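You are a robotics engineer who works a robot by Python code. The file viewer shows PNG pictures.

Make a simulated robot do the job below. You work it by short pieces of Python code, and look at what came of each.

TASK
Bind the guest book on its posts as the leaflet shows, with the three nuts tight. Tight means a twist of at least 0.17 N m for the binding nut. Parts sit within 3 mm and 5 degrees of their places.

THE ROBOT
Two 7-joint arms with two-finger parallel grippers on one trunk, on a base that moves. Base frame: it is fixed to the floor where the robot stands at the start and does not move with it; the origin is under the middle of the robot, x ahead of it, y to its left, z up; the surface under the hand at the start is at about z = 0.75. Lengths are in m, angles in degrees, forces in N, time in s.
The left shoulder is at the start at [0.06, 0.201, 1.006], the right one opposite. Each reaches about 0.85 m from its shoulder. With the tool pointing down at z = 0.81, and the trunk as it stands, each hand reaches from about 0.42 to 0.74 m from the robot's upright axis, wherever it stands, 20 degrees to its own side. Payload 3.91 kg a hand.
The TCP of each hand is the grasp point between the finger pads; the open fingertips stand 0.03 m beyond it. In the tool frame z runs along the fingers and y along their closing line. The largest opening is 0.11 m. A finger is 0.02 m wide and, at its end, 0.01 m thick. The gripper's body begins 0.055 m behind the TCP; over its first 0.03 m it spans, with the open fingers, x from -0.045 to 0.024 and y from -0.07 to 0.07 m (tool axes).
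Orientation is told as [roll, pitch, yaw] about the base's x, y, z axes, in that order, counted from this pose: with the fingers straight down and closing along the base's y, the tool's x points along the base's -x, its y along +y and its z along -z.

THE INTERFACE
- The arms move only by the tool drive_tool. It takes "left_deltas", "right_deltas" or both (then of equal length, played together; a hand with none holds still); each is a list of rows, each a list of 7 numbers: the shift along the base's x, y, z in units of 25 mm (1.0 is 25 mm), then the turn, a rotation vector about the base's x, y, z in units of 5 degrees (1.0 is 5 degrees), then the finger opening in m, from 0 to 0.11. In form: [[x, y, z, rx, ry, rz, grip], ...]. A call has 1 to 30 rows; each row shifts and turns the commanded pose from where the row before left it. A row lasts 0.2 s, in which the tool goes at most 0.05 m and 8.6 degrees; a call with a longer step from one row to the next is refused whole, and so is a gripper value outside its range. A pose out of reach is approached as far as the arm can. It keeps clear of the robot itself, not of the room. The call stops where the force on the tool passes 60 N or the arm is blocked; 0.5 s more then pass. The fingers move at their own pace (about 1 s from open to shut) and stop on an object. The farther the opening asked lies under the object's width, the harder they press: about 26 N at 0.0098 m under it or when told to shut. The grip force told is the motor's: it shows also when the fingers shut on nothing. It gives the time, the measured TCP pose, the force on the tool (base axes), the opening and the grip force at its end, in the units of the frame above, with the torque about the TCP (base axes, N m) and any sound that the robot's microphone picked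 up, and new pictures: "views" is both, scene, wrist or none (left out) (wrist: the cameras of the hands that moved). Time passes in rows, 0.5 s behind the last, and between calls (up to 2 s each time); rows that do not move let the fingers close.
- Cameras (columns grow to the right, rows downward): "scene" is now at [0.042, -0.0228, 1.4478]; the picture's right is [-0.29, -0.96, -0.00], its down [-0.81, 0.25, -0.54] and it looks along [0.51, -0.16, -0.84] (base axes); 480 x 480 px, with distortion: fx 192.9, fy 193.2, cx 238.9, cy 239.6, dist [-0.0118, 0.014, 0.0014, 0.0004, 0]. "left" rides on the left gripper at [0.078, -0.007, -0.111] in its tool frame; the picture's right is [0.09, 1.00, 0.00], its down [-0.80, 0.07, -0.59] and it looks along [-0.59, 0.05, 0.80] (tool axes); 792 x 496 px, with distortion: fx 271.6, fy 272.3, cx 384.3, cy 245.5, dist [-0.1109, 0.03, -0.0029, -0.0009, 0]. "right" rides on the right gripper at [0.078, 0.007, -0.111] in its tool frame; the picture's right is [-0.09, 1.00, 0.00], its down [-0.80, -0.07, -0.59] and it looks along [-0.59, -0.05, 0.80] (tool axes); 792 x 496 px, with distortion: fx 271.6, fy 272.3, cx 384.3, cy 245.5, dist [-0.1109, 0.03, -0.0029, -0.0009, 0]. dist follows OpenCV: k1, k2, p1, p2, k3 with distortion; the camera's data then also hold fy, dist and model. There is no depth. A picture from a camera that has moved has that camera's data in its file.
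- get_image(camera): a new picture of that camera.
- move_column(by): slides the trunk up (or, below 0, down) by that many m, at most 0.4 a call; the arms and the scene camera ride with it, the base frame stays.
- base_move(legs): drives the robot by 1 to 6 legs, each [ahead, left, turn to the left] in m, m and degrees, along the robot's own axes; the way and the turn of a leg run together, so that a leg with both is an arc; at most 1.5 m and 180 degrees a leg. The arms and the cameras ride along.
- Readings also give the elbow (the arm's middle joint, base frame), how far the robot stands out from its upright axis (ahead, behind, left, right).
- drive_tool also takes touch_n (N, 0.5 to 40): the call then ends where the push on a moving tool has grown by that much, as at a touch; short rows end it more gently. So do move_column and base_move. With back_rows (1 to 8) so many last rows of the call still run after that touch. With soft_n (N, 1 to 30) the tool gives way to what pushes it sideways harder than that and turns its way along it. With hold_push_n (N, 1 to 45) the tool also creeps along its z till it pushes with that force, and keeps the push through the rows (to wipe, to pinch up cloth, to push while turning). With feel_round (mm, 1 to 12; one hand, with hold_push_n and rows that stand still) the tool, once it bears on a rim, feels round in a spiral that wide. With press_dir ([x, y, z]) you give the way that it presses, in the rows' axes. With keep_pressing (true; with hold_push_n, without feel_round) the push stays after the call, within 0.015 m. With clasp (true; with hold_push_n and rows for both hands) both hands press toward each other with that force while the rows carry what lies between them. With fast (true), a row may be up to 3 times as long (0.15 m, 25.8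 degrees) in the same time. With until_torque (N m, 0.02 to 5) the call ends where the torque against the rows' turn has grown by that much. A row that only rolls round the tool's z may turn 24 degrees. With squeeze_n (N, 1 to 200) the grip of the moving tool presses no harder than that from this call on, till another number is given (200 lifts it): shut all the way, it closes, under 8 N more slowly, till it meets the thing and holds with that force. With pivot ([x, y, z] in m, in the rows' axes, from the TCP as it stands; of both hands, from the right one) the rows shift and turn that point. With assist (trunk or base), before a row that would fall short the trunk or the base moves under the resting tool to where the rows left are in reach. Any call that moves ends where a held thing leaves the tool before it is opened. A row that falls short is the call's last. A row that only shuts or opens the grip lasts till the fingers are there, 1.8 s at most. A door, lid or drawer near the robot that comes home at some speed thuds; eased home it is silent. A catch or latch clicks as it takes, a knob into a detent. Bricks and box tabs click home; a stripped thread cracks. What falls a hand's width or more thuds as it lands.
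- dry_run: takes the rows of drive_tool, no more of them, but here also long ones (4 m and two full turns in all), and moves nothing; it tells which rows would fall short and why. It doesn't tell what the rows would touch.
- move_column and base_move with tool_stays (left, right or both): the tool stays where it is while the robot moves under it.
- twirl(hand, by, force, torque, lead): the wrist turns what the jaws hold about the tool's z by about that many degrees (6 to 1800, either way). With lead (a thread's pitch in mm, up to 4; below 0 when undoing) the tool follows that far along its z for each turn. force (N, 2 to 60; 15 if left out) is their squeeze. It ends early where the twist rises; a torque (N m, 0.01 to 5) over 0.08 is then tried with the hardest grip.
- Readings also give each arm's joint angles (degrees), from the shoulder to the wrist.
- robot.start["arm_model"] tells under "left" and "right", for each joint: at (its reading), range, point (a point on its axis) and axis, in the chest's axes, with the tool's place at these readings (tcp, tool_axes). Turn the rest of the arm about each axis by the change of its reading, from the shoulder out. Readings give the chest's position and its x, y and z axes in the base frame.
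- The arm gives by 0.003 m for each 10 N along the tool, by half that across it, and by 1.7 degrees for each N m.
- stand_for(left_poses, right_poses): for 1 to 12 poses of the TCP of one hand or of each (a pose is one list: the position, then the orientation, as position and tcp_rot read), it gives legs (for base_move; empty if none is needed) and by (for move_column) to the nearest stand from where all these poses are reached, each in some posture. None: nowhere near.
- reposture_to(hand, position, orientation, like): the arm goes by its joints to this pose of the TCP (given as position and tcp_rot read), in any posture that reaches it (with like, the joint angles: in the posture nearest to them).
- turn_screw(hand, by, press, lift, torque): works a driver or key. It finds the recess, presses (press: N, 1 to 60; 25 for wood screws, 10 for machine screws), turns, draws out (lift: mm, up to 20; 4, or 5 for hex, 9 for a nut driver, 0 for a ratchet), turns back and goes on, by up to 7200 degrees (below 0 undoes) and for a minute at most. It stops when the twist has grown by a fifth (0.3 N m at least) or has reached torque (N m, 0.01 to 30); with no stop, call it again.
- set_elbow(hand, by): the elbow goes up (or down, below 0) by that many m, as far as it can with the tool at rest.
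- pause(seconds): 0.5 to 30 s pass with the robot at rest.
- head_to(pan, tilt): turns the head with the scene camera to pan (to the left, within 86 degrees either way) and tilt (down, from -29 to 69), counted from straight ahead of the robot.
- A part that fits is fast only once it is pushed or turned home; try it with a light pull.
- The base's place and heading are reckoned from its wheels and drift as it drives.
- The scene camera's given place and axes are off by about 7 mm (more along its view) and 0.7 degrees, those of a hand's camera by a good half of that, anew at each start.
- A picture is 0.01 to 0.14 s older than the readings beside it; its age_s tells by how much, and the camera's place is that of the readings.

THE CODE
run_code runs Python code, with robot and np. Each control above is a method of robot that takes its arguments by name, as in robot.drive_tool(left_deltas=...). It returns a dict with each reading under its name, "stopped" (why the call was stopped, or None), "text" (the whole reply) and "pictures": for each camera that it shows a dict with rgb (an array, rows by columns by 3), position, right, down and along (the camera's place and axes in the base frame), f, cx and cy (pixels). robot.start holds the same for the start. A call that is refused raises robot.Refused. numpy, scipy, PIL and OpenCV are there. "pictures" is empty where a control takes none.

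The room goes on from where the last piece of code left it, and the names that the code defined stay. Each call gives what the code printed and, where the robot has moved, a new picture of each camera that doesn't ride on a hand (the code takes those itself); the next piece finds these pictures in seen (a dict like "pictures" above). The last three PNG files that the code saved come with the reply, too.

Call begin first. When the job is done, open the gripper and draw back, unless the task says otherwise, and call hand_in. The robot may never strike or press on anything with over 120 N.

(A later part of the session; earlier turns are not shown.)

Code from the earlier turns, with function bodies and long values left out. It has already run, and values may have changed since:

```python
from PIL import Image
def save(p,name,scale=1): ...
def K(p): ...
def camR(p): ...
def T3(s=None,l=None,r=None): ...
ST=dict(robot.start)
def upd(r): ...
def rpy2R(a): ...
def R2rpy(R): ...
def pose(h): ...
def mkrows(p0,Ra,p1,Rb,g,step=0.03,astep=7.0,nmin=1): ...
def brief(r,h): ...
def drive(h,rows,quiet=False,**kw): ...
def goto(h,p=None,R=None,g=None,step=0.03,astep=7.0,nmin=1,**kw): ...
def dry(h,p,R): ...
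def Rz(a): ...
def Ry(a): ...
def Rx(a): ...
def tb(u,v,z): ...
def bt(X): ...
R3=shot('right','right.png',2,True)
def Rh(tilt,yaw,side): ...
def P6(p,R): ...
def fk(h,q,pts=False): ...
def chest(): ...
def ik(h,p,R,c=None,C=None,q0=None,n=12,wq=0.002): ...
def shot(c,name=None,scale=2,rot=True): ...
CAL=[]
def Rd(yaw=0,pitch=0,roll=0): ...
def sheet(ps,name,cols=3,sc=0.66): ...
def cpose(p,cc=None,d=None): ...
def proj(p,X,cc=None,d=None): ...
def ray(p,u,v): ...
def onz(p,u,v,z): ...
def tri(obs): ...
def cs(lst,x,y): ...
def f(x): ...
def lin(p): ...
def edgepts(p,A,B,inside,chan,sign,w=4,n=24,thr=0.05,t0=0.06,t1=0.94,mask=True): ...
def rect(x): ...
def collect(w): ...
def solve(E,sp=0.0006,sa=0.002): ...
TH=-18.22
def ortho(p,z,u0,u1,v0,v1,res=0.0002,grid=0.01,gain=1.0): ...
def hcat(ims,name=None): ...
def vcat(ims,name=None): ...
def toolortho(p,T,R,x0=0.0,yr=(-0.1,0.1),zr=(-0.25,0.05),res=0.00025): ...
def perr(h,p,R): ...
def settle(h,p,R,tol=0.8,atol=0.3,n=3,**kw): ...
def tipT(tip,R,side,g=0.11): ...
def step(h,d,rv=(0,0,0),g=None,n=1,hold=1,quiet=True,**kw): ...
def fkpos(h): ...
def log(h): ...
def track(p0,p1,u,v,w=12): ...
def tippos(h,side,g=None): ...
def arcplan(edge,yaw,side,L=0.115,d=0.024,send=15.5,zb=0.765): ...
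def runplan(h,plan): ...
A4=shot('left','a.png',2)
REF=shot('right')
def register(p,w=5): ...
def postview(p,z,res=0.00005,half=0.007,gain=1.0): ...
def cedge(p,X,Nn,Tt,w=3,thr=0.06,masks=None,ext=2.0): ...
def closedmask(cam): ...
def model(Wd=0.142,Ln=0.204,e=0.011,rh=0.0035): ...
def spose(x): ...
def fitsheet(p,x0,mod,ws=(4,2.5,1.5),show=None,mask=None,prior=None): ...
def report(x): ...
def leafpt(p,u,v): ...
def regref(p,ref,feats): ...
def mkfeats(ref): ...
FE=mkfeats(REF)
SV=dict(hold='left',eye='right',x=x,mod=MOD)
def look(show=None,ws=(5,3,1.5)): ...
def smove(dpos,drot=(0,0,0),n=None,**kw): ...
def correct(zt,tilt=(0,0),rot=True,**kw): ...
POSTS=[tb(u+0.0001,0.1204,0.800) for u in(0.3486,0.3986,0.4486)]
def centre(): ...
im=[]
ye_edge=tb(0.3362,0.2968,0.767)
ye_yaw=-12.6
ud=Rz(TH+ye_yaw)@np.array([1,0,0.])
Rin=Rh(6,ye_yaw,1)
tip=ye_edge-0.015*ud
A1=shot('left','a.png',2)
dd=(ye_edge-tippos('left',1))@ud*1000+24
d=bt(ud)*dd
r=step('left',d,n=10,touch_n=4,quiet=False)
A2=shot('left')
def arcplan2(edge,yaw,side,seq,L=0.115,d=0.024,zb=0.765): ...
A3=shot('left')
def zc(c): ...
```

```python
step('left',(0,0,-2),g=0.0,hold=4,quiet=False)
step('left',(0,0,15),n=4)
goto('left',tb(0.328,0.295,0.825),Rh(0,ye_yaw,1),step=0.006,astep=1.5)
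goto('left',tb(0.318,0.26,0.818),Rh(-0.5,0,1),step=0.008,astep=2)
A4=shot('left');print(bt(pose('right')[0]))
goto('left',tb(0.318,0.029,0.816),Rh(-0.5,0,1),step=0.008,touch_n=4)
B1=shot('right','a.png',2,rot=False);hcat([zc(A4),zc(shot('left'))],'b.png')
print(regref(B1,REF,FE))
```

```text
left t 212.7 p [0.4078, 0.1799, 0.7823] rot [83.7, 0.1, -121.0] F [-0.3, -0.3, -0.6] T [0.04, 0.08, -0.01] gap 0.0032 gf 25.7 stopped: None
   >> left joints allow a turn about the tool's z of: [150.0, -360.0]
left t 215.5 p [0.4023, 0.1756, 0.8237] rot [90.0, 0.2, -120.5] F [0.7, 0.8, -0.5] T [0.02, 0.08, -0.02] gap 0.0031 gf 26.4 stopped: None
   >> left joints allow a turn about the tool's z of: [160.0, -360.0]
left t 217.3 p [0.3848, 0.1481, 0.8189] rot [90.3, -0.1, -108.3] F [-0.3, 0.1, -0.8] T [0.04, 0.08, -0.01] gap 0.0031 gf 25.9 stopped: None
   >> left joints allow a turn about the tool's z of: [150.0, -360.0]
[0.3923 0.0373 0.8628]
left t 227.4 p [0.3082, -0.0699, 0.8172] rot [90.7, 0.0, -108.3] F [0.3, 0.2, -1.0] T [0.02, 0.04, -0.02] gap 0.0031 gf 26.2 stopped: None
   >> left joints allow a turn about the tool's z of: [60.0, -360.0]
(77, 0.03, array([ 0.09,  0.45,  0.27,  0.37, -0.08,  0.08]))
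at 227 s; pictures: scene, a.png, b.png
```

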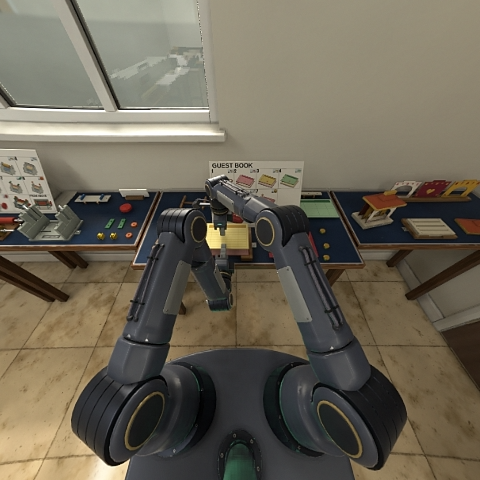

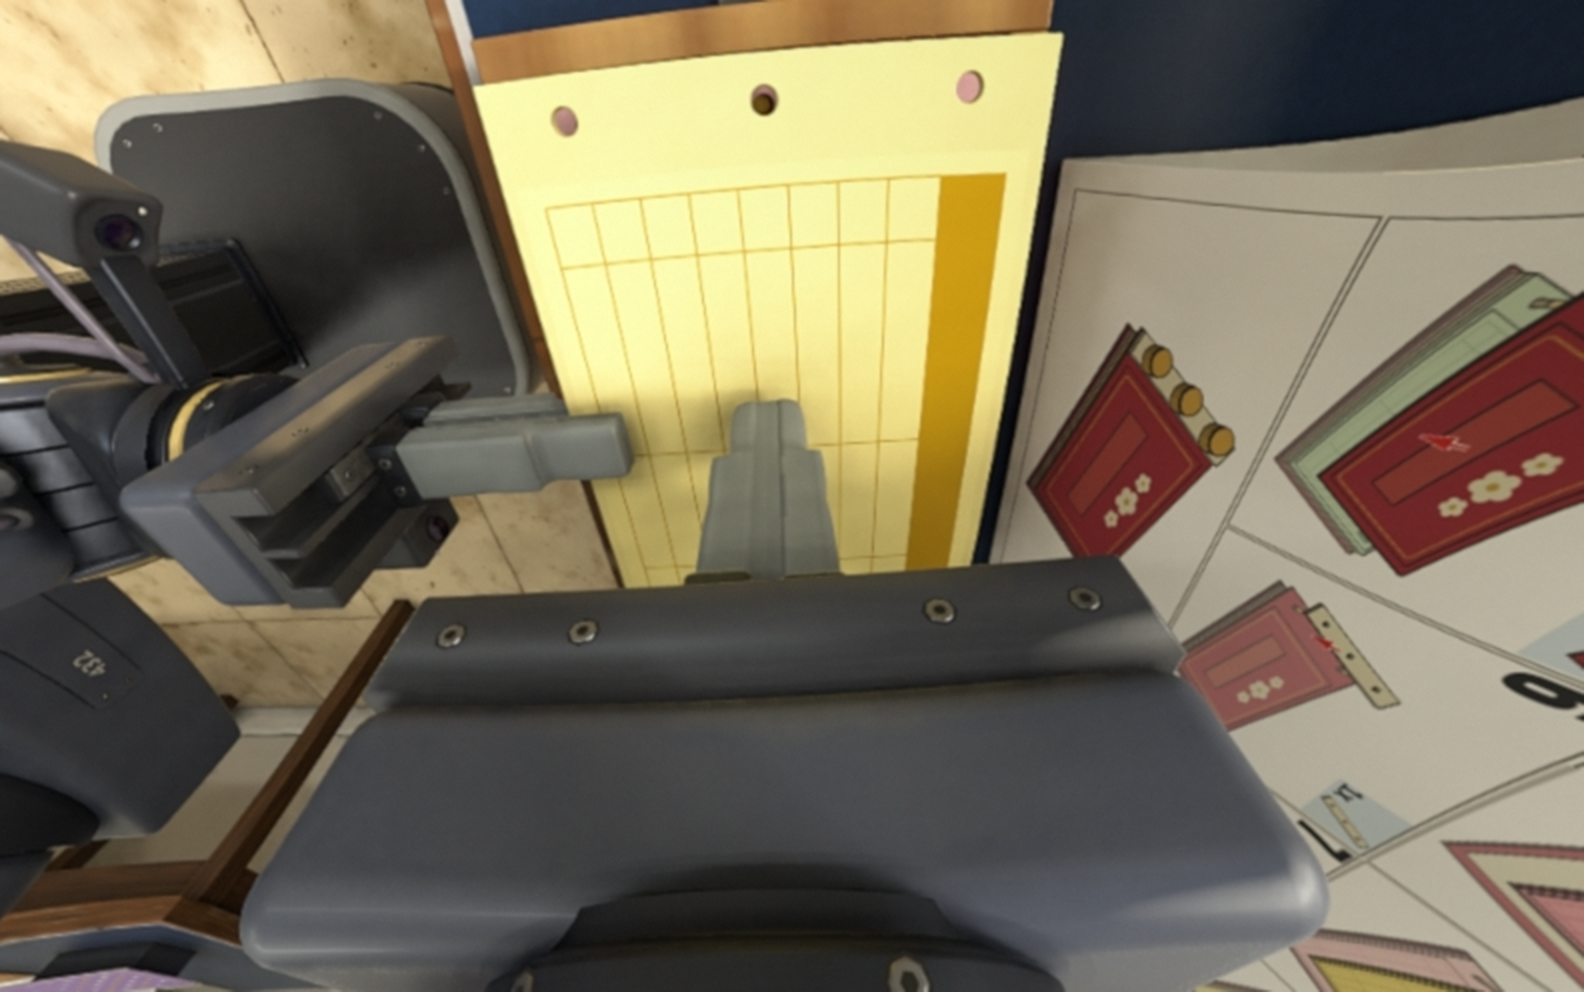

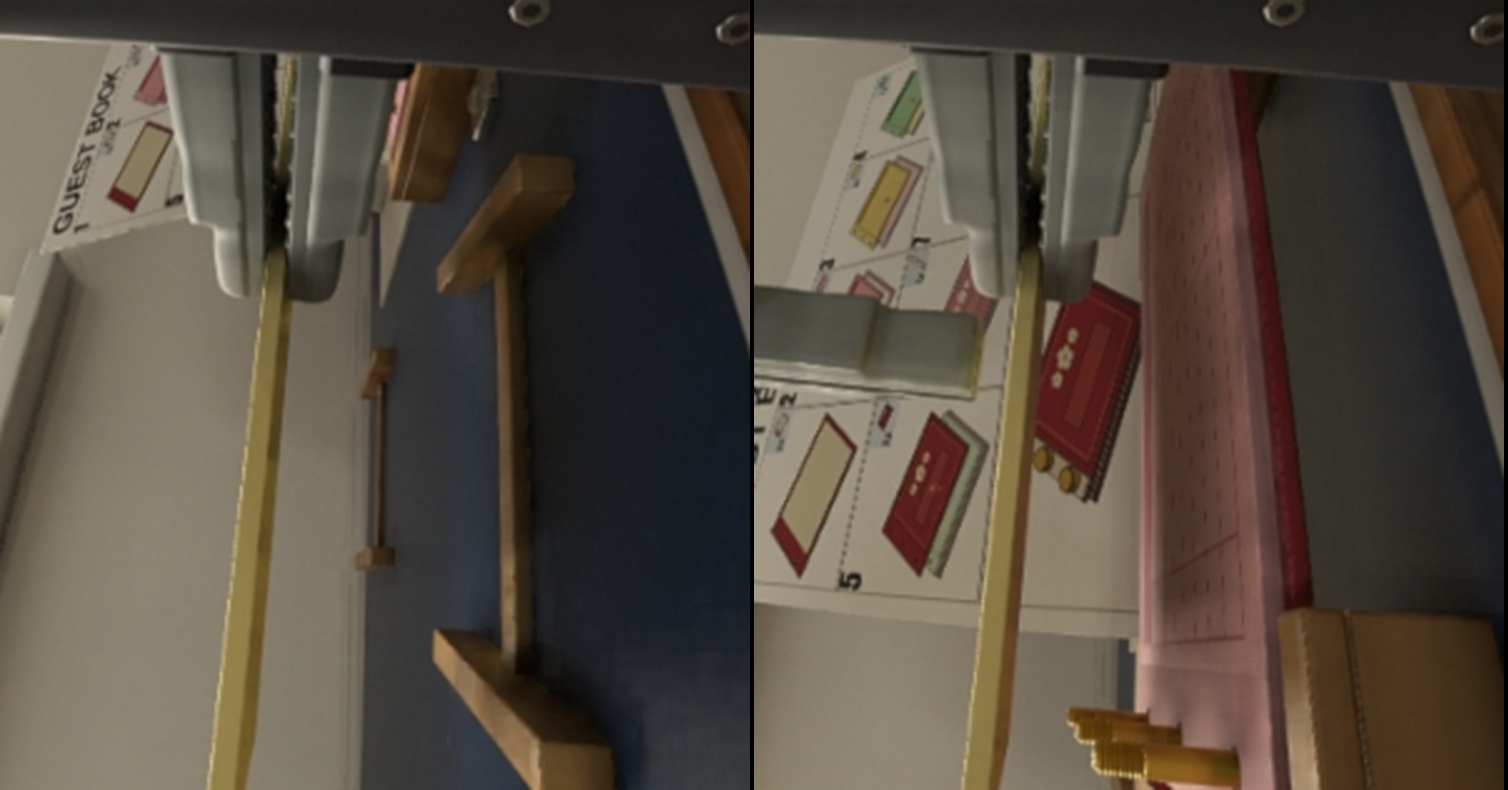

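```python
SV['x']=np.r_[bt(onz(B1,763/2,99/2,0.820)),0,0,0]
H=look(ws=(6,4,2.5,1.5))
def thread(zs=(9,6,4.6,2.0,-1.0),tol=0.9):
    for k,z in enumerate(zs):
        correct(z,rot=(z>5),touch_n=3) if k==0 else correct(z,rot=(z>5))
        H=look('a.png')*1000
        tries=0
        while z>4 and z<7 and np.abs(H[:,:2]).max()>tol and tries<3:
            correct(max(z,5.0),rot=True);H=look('a.png')*1000;tries+=1
        if np.linalg.norm(ST[SV['hold']+'_ft_force'])>3.5 or abs(np.degrees(SV['x'][3]))>0.9 or H[1,2]>z+2:print('check!');return False
    return True
print(thread())
postview(SV['p'],SV['x'][2]).save('b.png')
```

```text
reg (76, 0.03) n [19, 20, 19, 22, 21, 25] res 0.07 F [0.3, 0.2, -1.0]
  holes-posts mm [[0.62, 1.15, 19.63], [0.62, 0.67, 19.91], [0.62, 0.2, 20.19]] rot deg [-0.16 -0.32 -0.54] bias [-0.08 -0.23 -0.16]
move [ -0.62  -0.67 -10.91] [0.   0.32 0.54]
  reg (78, 0.03) n [16, 20, 20, 24, 23, 27] res 0.07 F [-0.1, -0.2, -1.0]
  holes-posts mm [[-0.58, -0.42, 9.4], [-0.58, -0.42, 9.61], [-0.58, -0.41, 9.82]] rot deg [-0.18 -0.24  0.01] bias [-0.03 -0.1  -0.19]
move [ 0.58  0.42 -3.61] [0. 0. 0.]
  reg (78, 0.03) n [18, 20, 20, 24, 23, 28] res 0.06 F [0.0, -0.1, -1.0]
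  holes-posts mm [[0.14, 0.19, 4.8], [0.14, 0.2, 5.06], [0.14, 0.22, 5.32]] rot deg [-0.13 -0.3   0.01] bias [-0.04 -0.12 -0.18]
move [-0.14 -0.2  -0.46] [0. 0. 0.]
  reg (78, 0.03) n [16, 20, 17, 24, 23, 28] res 0.07 F [0.4, 0.5, -0.9]
  holes-posts mm [[-0.0, -0.74, 3.66], [-0.01, -0.76, 3.86], [-0.01, -0.77, 4.07]] rot deg [-0.09 -0.23 -0.01] bias [ 0.03 -0.04 -0.07]
move [ 0.01  0.76 -1.86] [0. 0. 0.]
  reg (78, 0.03) n [20, 20, 20, 24, 24, 28] res 0.07 F [-0.7, 1.0, -0.3]
  holes-posts mm [[-0.17, 0.65, 3.71], [-0.17, 0.66, 3.92], [-0.17, 0.67, 4.13]] rot deg [-0.12 -0.24  0.01] bias [-0.04 -0.13 -0.16]
move [ 0.17 -0.66 -4.92] [0. 0. 0.]
  reg (82, 0.03) n [19, 20, 20, 24, 24, 28] res 0.07 F [-0.2, 0.4, -1.0]
  holes-posts mm [[0.52, -0.95, -2.15], [0.52, -0.98, -1.8], [0.52, -1.0, -1.44]] rot deg [-0.13 -0.41 -0.03] bias [-0.15 -0.17 -0.18]
True
at 232 s; pictures: scene, a.png, b.png
```

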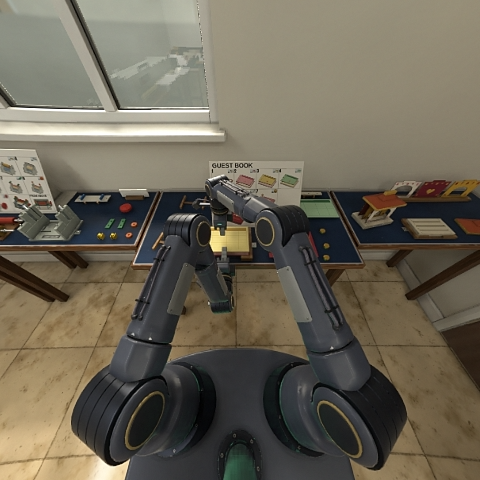

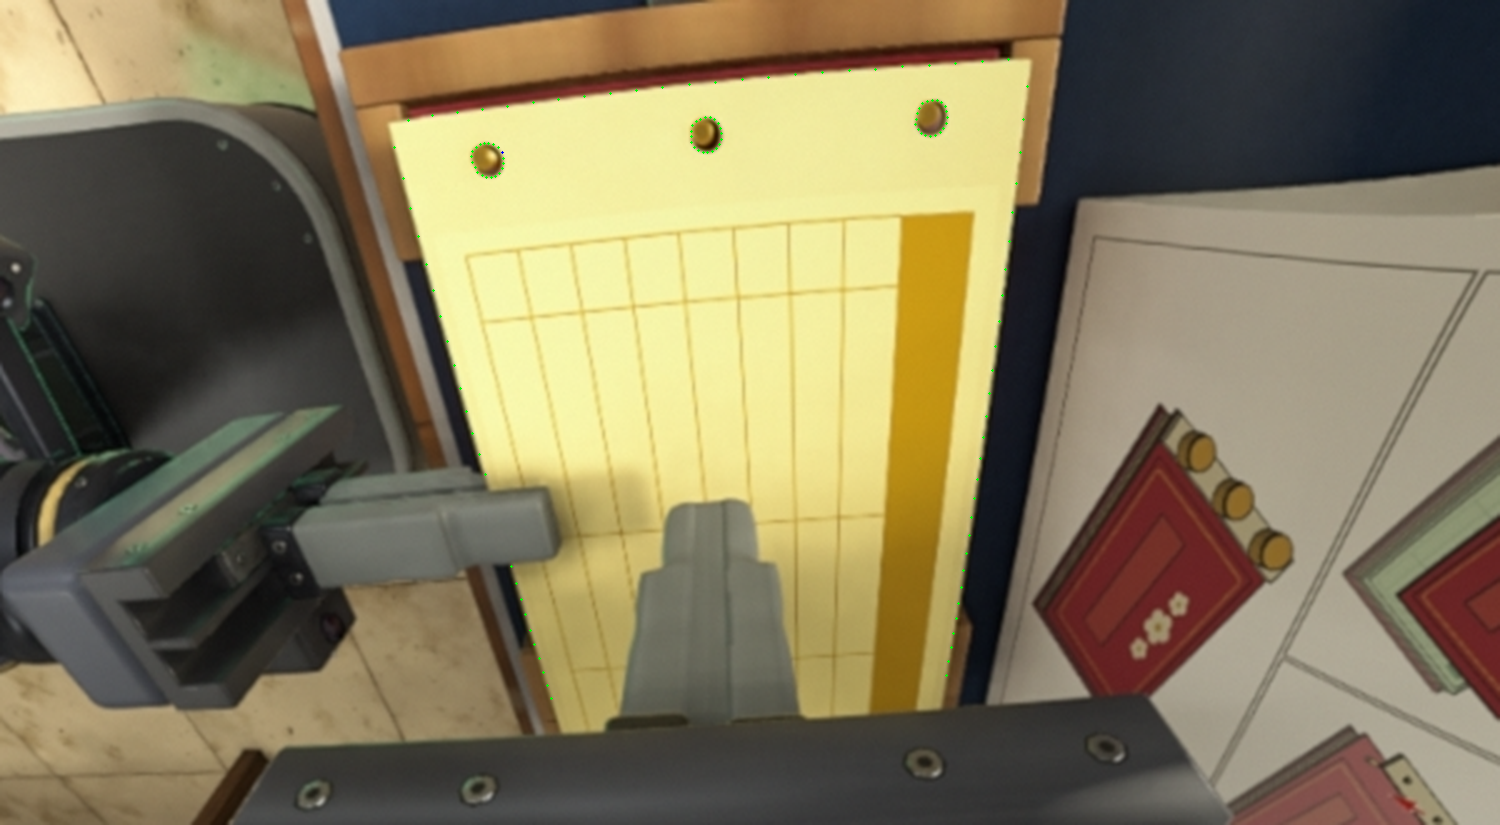

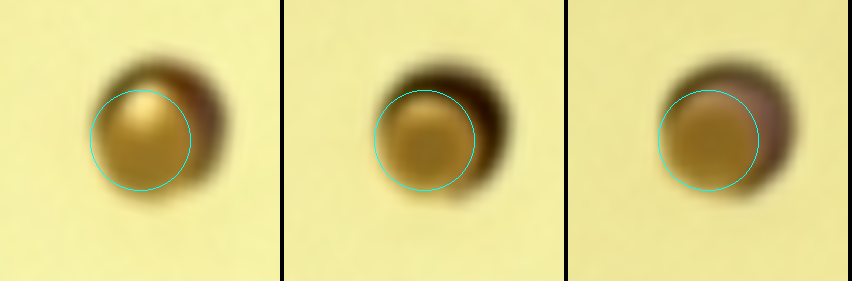

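```python
smove((-0.3,0.6,-3.0));H=look()
def release(h,stack_top,th=0.004,depth=0.018):
    step(h,(0,0,1.2),(0,3.3,0),n=4)
    tp=tippos(h,1 if h=='left' else -1);print('finger bottom over stack mm',(tp[2]-stack_top)*1000)
    step(h,(0,0,0.5),g=th+0.005,hold=3,quiet=False)
    step(h,(-(depth*1000+8),0,0),n=10,quiet=False)
    step(h,(-8,0,2),n=2)
    SV['x'][:6]=np.r_[bt(POSTS[1])[:2],stack_top+th,0,0,0]
    look('a.png');return centre()
release('left',0.778)
zc(shot('left')).save('b.png')
```

```text
reg (81, 0.03) n [15, 19, 20, 24, 25, 29] res 0.08 F [0.2, 0.2, -0.6]
  holes-posts mm [[-0.04, -0.45, -5.61], [-0.04, -0.45, -5.1], [-0.04, -0.46, -4.58]] rot deg [-0.15 -0.59 -0.01] bias [-0.29 -0.12 -0.22]
finger bottom over stack mm 4.04700322222129
left t 235.4 p [0.3106, -0.0722, 0.795] rot [87.0, 0.0, -107.8] F [0.2, 0.3, -0.9] T [-0.03, 0.02, -0.01] gap 0.0087 gf 0.4 stopped: None
   >> left joints allow a turn about the tool's z of: [60.0, -350.0]
left t 237.8 p [0.2845, -0.0621, 0.7939] rot [87.0, 0.0, -107.8] F [-0.3, 0.3, -0.3] T [0.0, 0.03, -0.03] gap 0.0086 gf 0.0 stopped: None
   >> left joints allow a turn about the tool's z of: [50.0, -350.0]
  reg (90, 0.03) n [14, 20, 16, 24, 31, 31] res 0.07 F [-0.1, -0.2, -0.1]
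  holes-posts mm [[-1.41, 0.43, -19.26], [-1.41, -0.2, -18.93], [-1.42, -0.82, -18.6]] rot deg [-0.13 -0.38 -0.71] bias [-0.29 -0.05 -0.13]
  centre off mm [ -2.56  -0.19 -18.73]
at 239 s; pictures: scene, a.png, b.png
```

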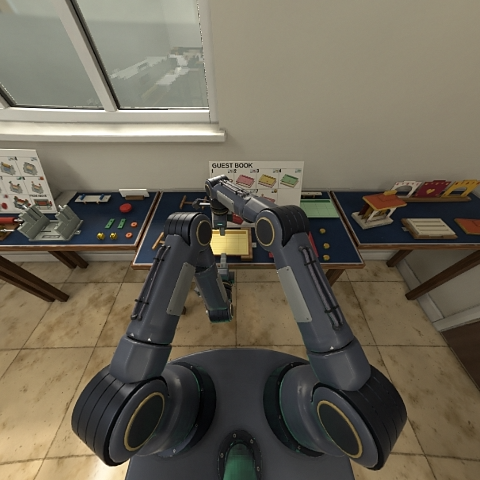

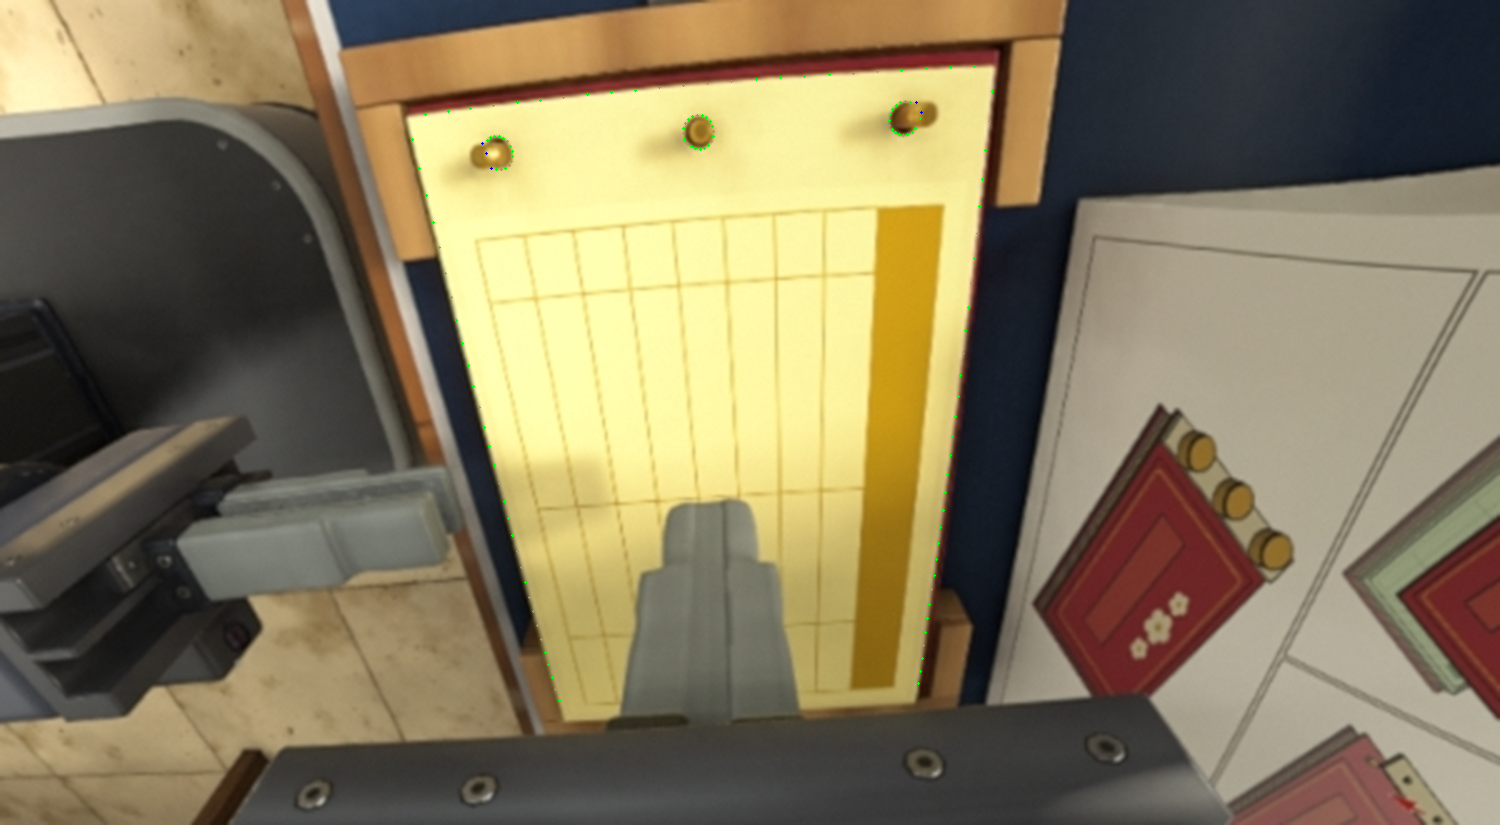

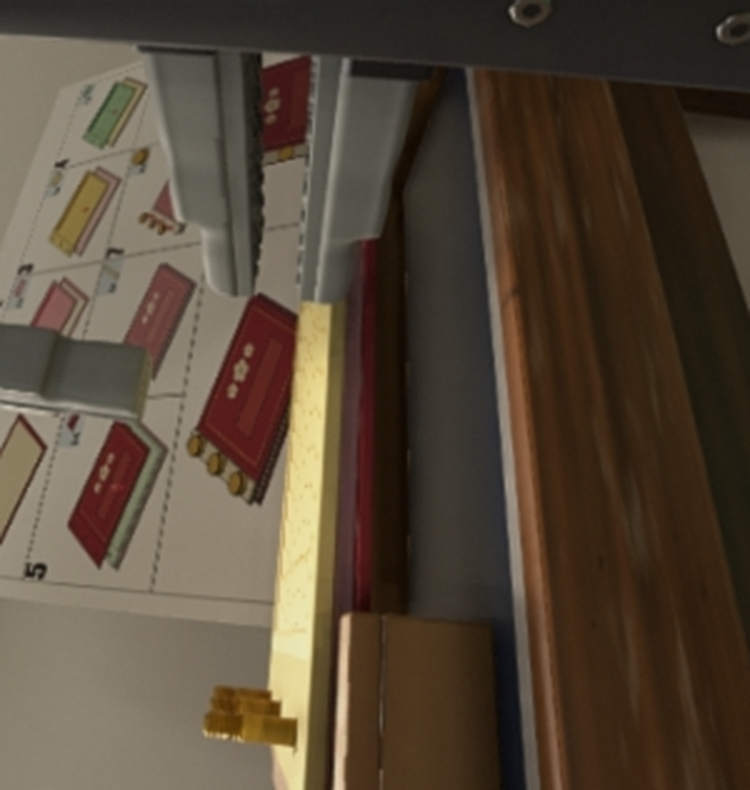

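```python
def nudge(h,zb,v=0.015,u0=0.291,goal=-0.7,nmax=9):
    side=1 if h=='left' else -1
    step(h,(0,0,0),g=0.0,hold=2)
    goto(h,tb(u0-0.004,v,zb+0.0115),Rh(3,0,side),step=0.004,touch_n=3,quiet=True)
    goto(h,tb(u0,v,zb+0.0115),Rh(3,0,side),step=0.004,touch_n=3,quiet=True)
    for i in range(nmax):
        step(h,(1.4 if i<2 else 0.9,0,0));p=shot(SV['eye']);regref(p,REF,FE);SV['x']=fitsheet(p,SV['x'],SV['mod'],ws=(3,1.5),show='a.png')[0];c=centre();print(bt(pose(h)[0]),ST[h+'_ft_force'])
        if c[0]>goal or np.linalg.norm(ST[h+'_ft_force'])>4:break
    step(h,(-12,0,1),n=2);look('a.png');centre()
nudge('left',0.7775)
zc(shot('left')).save('b.png')
```

```text
centre off mm [ -2.59  -0.22 -18.79]
[0.2914 0.0128 0.7883] [-0.3, -0.8, 0.4]
  centre off mm [ -2.52  -0.2  -18.68]
[0.2948 0.0125 0.7874] [-0.9, -0.1, 0.6]
  centre off mm [ -1.72  -0.17 -18.51]
[0.2962 0.0136 0.7883] [-1.2, -0.9, 0.0]
  centre off mm [ -0.82  -0.11 -18.48]
[0.2967 0.0137 0.7872] [-1.1, -0.4, 0.8]
  centre off mm [  0.16   0.02 -18.86]
[0.2965 0.0142 0.7876] [0.2, -0.1, 0.1]
  reg (83, 0.02) n [16, 17, 15, 24, 31, 31] res 0.06 F [-0.3, -0.2, -0.4]
  holes-posts mm [[0.7, 0.3, -18.54], [0.7, 0.24, -18.61], [0.7, 0.18, -18.68]] rot deg [-0.01  0.08 -0.07] bias [-0.26 -0.03 -0.25]
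  centre off mm [  0.59   0.24 -18.59]
at 246 s; pictures: scene, a.png, b.png
```

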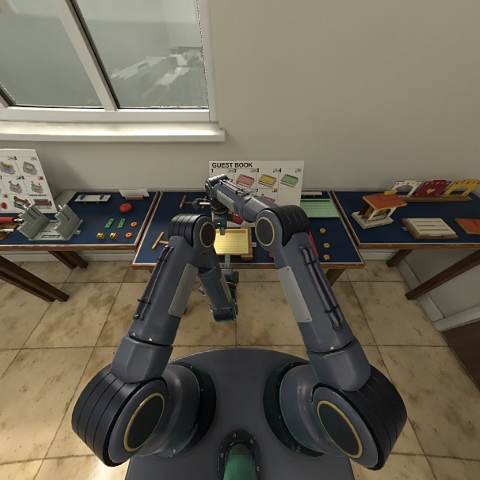

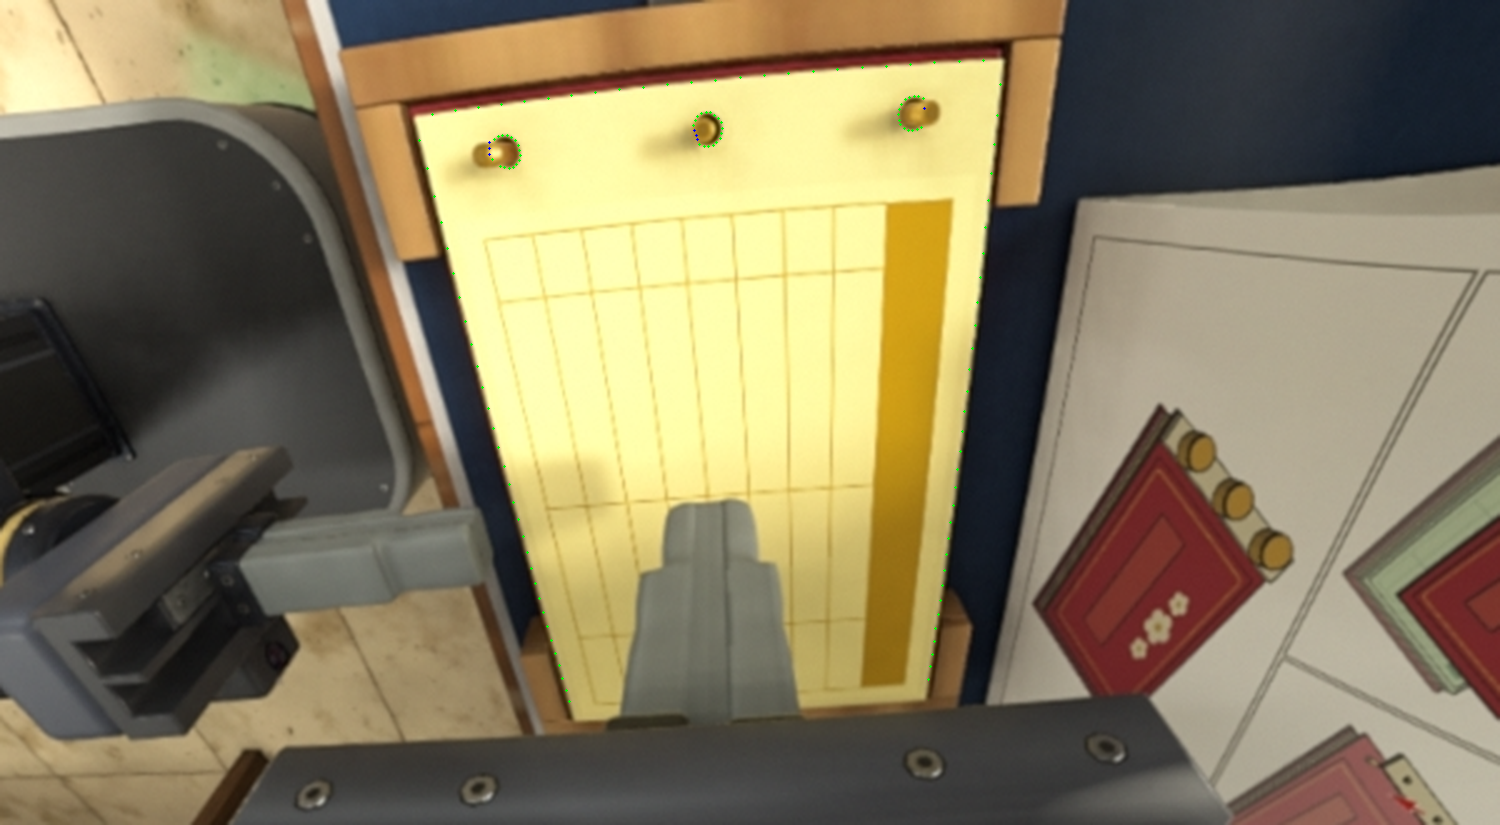

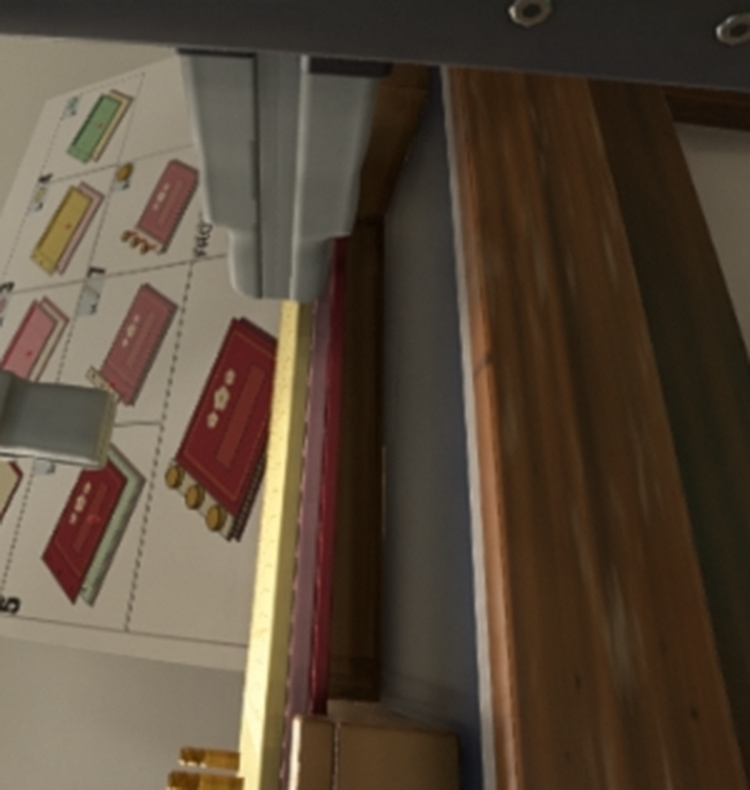

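```python
step('left',(-15,0,15),n=3)
goto('left',tb(0.28,0.22,0.88),Rh(20,0,1),step=0.02,quiet=True)
goto('right',tb(0.38,-0.05,0.94),Rd(-80),step=0.02,quiet=True)
goto('right',tb(0.38,-0.43,0.92),Rd(0),g=0.11,quiet=True)
upd(robot.pause(seconds=0.5));N1=shot('right')
goto('right',tb(0.52,-0.46,0.91),Rd(0,-22))
upd(robot.pause(seconds=0.5));GN1=shot('right','a.png',2)
ortho(GN1,0.769,0.53,0.80,-0.58,-0.29,res=0.0003).save('b.png')
ortho(N1,0.762,0.28,0.54,-0.56,-0.30,res=0.0003).save('c.png')
```

```text
right t 257.2 p [0.3538, -0.603, 0.9068] rot [-0.4, -22.0, -18.0] F [0.7, -0.6, 0.0] T [0.0, -0.05, -0.04] gap 0.11 gf 0.0 stopped: None
   >> right joints allow a turn about the tool's z of: [190.0, -150.0]
at 258 s; pictures: scene, a.png, b.png, c.png
```

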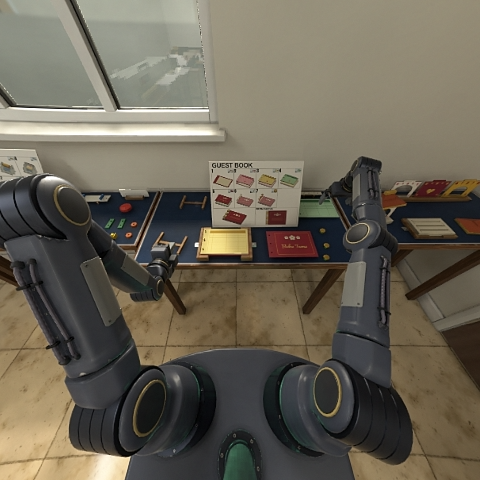

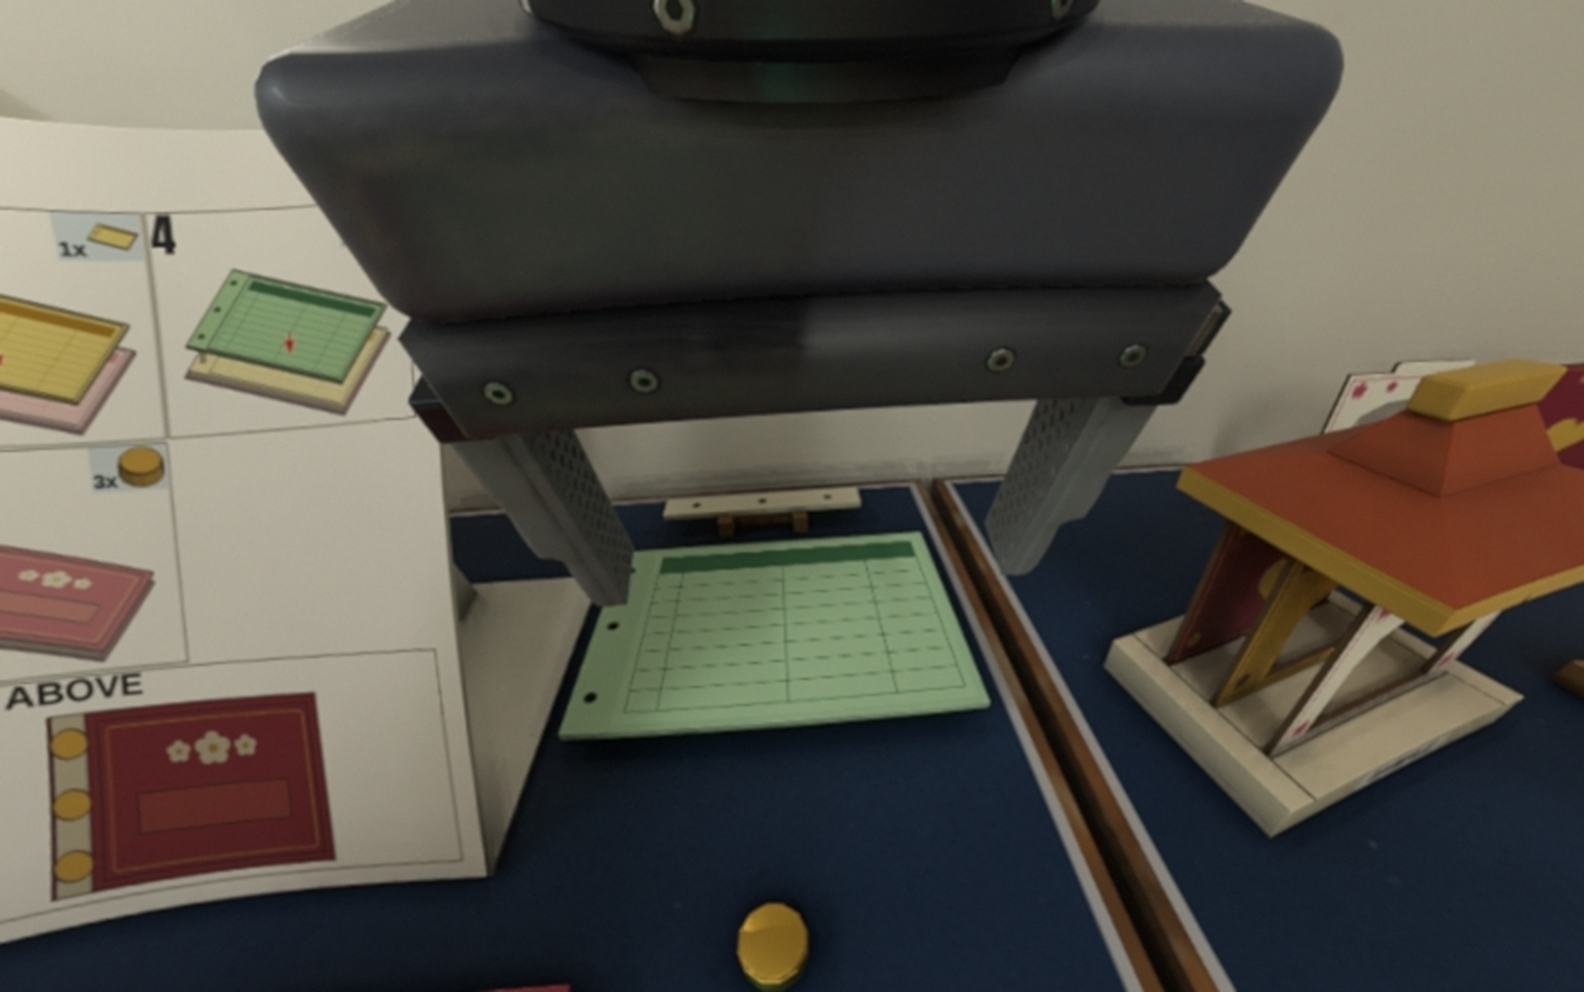

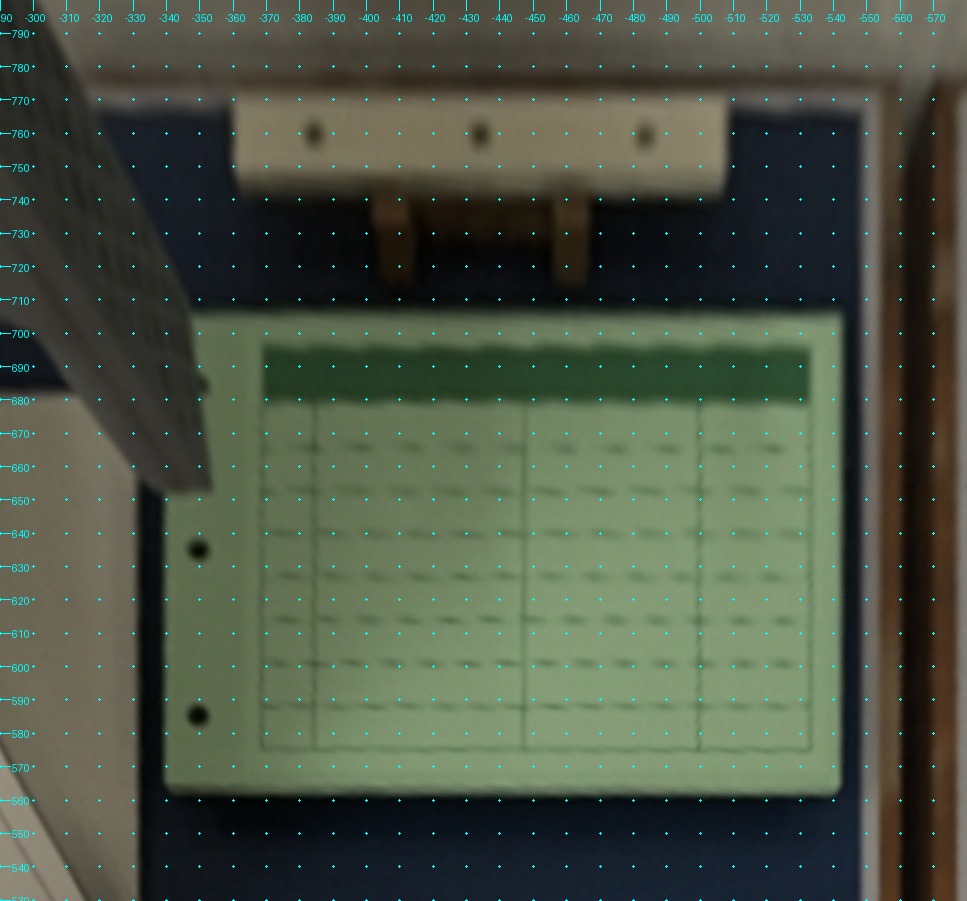

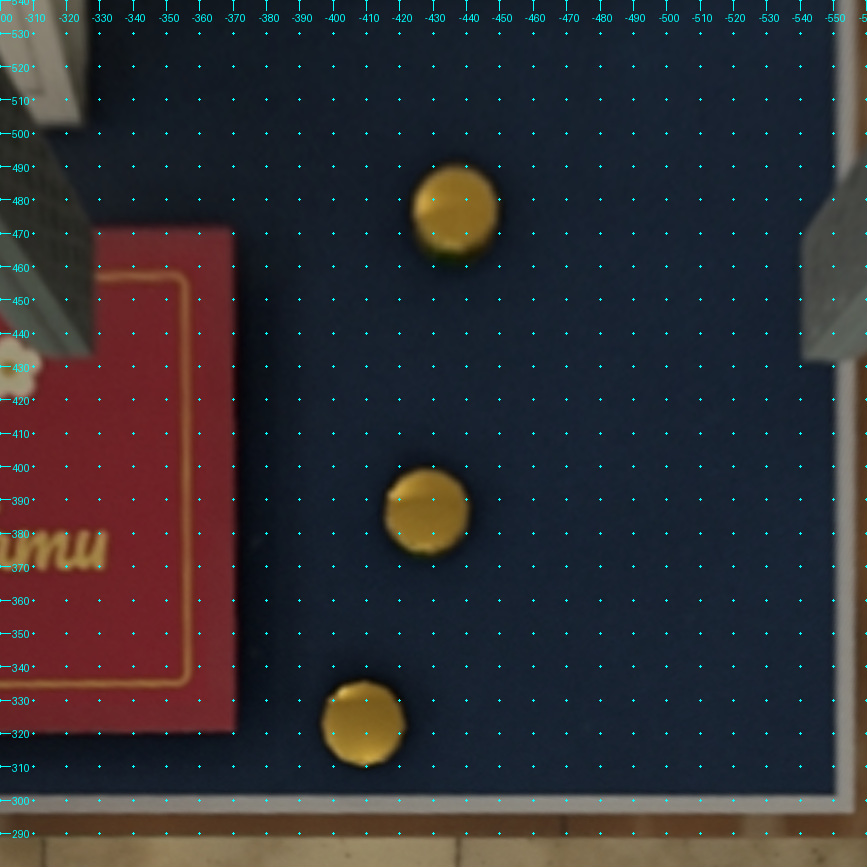

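```python
R3['cam']='right'
for a,b in [((1181,481),(1105,703)),((1440,632),(1270,942))]:
    X,e=tri([(GN1,791-a[0]/2,495-a[1]/2),(R3,791-b[0]/2,495-b[1]/2)]);print('roof',bt(X),e)
print('base',bt(onz(GN1,791-1105/2,495-665/2,0.75)),bt(onz(GN1,791-1273/2,495-835/2,0.75)))
X,e=tri([(GN1,791-772/2,495-942/2),(N1,*proj(N1,tb(0.4775,-0.4365,0.762))[0])]);print('nut3',bt(X),e)
gr_edge=tb(0.5645,-0.471,0.767);gr_yaw=-0.1
ud=Rz(TH+gr_yaw)@np.array([1,0,0.]);Rin=Rh(6.3,gr_yaw,-1)
goto('right',tb(0.43,-0.45,0.93),Rh(35,0,-1),astep=6)
tip=gr_edge-0.04*ud;tip[2]=0.785
dry('right',tipT(tip,Rin,-1),Rin)
```

```text
roof [ 0.5937 -0.6228  0.8663] [4.1434 3.9622]
roof [ 0.5021 -0.6501  0.8629] [6.2813 5.331 ]
base [ 0.5929 -0.6218  0.75  ] [ 0.4962 -0.6461  0.75  ]
nut3 [ 0.48   -0.4368  0.7581] [0.204  0.1157]
right t 261.4 p [0.2647, -0.558, 0.9289] rot [-54.8, 0.2, 71.5] F [0.6, -0.1, -0.1] T [0.02, -0.05, -0.02] gap 0.11 gf 0.1 stopped: None
   >> right joints allow a turn about the tool's z of: [360.0, -120.0]
every row is in reach
at 261 s; pictures: scene
```

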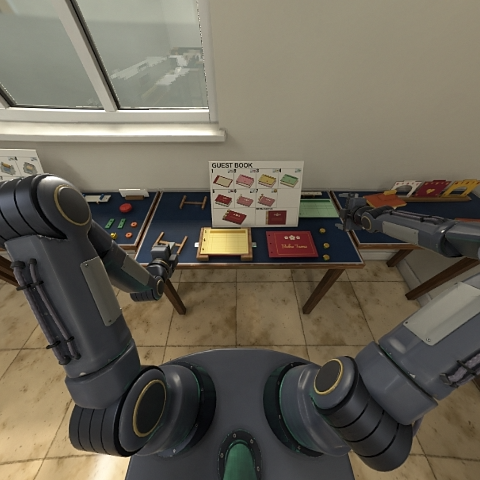

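```python
goto('right',tipT(tip,Rin,-1),Rin,step=0.012,astep=3)
tip=gr_edge-0.013*ud;tip[2]=0.772
goto('right',tipT(tip,Rin,-1),Rin,step=0.005,touch_n=3)
tip[2]=0.759
goto('right',tipT(tip,Rin,-1),Rin,step=0.003,touch_n=3)
print(bt(tippos('right',-1)),ST['right_joint angles'])
r=step('right',(0,0,-13),n=13,hold=0,touch_n=2.5)
print(bt(tippos('right',-1)))
A1=shot('right','a.png',2)
```

```text
right t 263.7 p [0.3294, -0.6054, 0.855] rot [-83.6, -0.3, 72.3] F [-0.8, -0.1, -1.0] T [-0.03, -0.02, 0.03] gap 0.11 gf 0.1 stopped: None
   >> right joints allow a turn about the tool's z of: [360.0, -180.0]
right t 265.6 p [0.3558, -0.6124, 0.839] rot [-84.1, 0.2, 71.3] F [-0.3, -0.6, 0.1] T [-0.02, -0.01, 0.0] gap 0.11 gf 0.1 stopped: None
   >> right joints allow a turn about the tool's z of: [360.0, -180.0]
right t 266.9 p [0.3561, -0.6104, 0.8271] rot [-83.4, 0.2, 71.8] F [1.0, -0.3, 0.5] T [0.02, -0.01, 0.0] gap 0.11 gf 0.2 stopped: None
   >> right joints allow a turn about the tool's z of: [360.0, -180.0]
[ 0.5514 -0.4687  0.7591] [31.0, 66.6, 3.3, 62.7, -45.1, -40.1, -79.5]
right t 269.7 p [0.3574, -0.6127, 0.8195] rot [-83.5, 0.1, 71.7] F [1.6, 0.0, 1.9] T [0.03, -0.02, -0.04] gap 0.1099 gf 0.2 stopped: stopped in row 12 (right hand): the force on the tool changed by as much as was asked; the commanded pose now lies on the row's line, as far along as the tool got
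   >> right joints allow a turn about the tool's z of: [360.0, -170.0] | stopped in row 12 (right hand): the force on the tool changed by as much as was asked; the commanded pose now lies on the row's line, as far along as the tool got
[ 0.5535 -0.4704  0.7516]
at 270 s; pictures: scene, a.png
```

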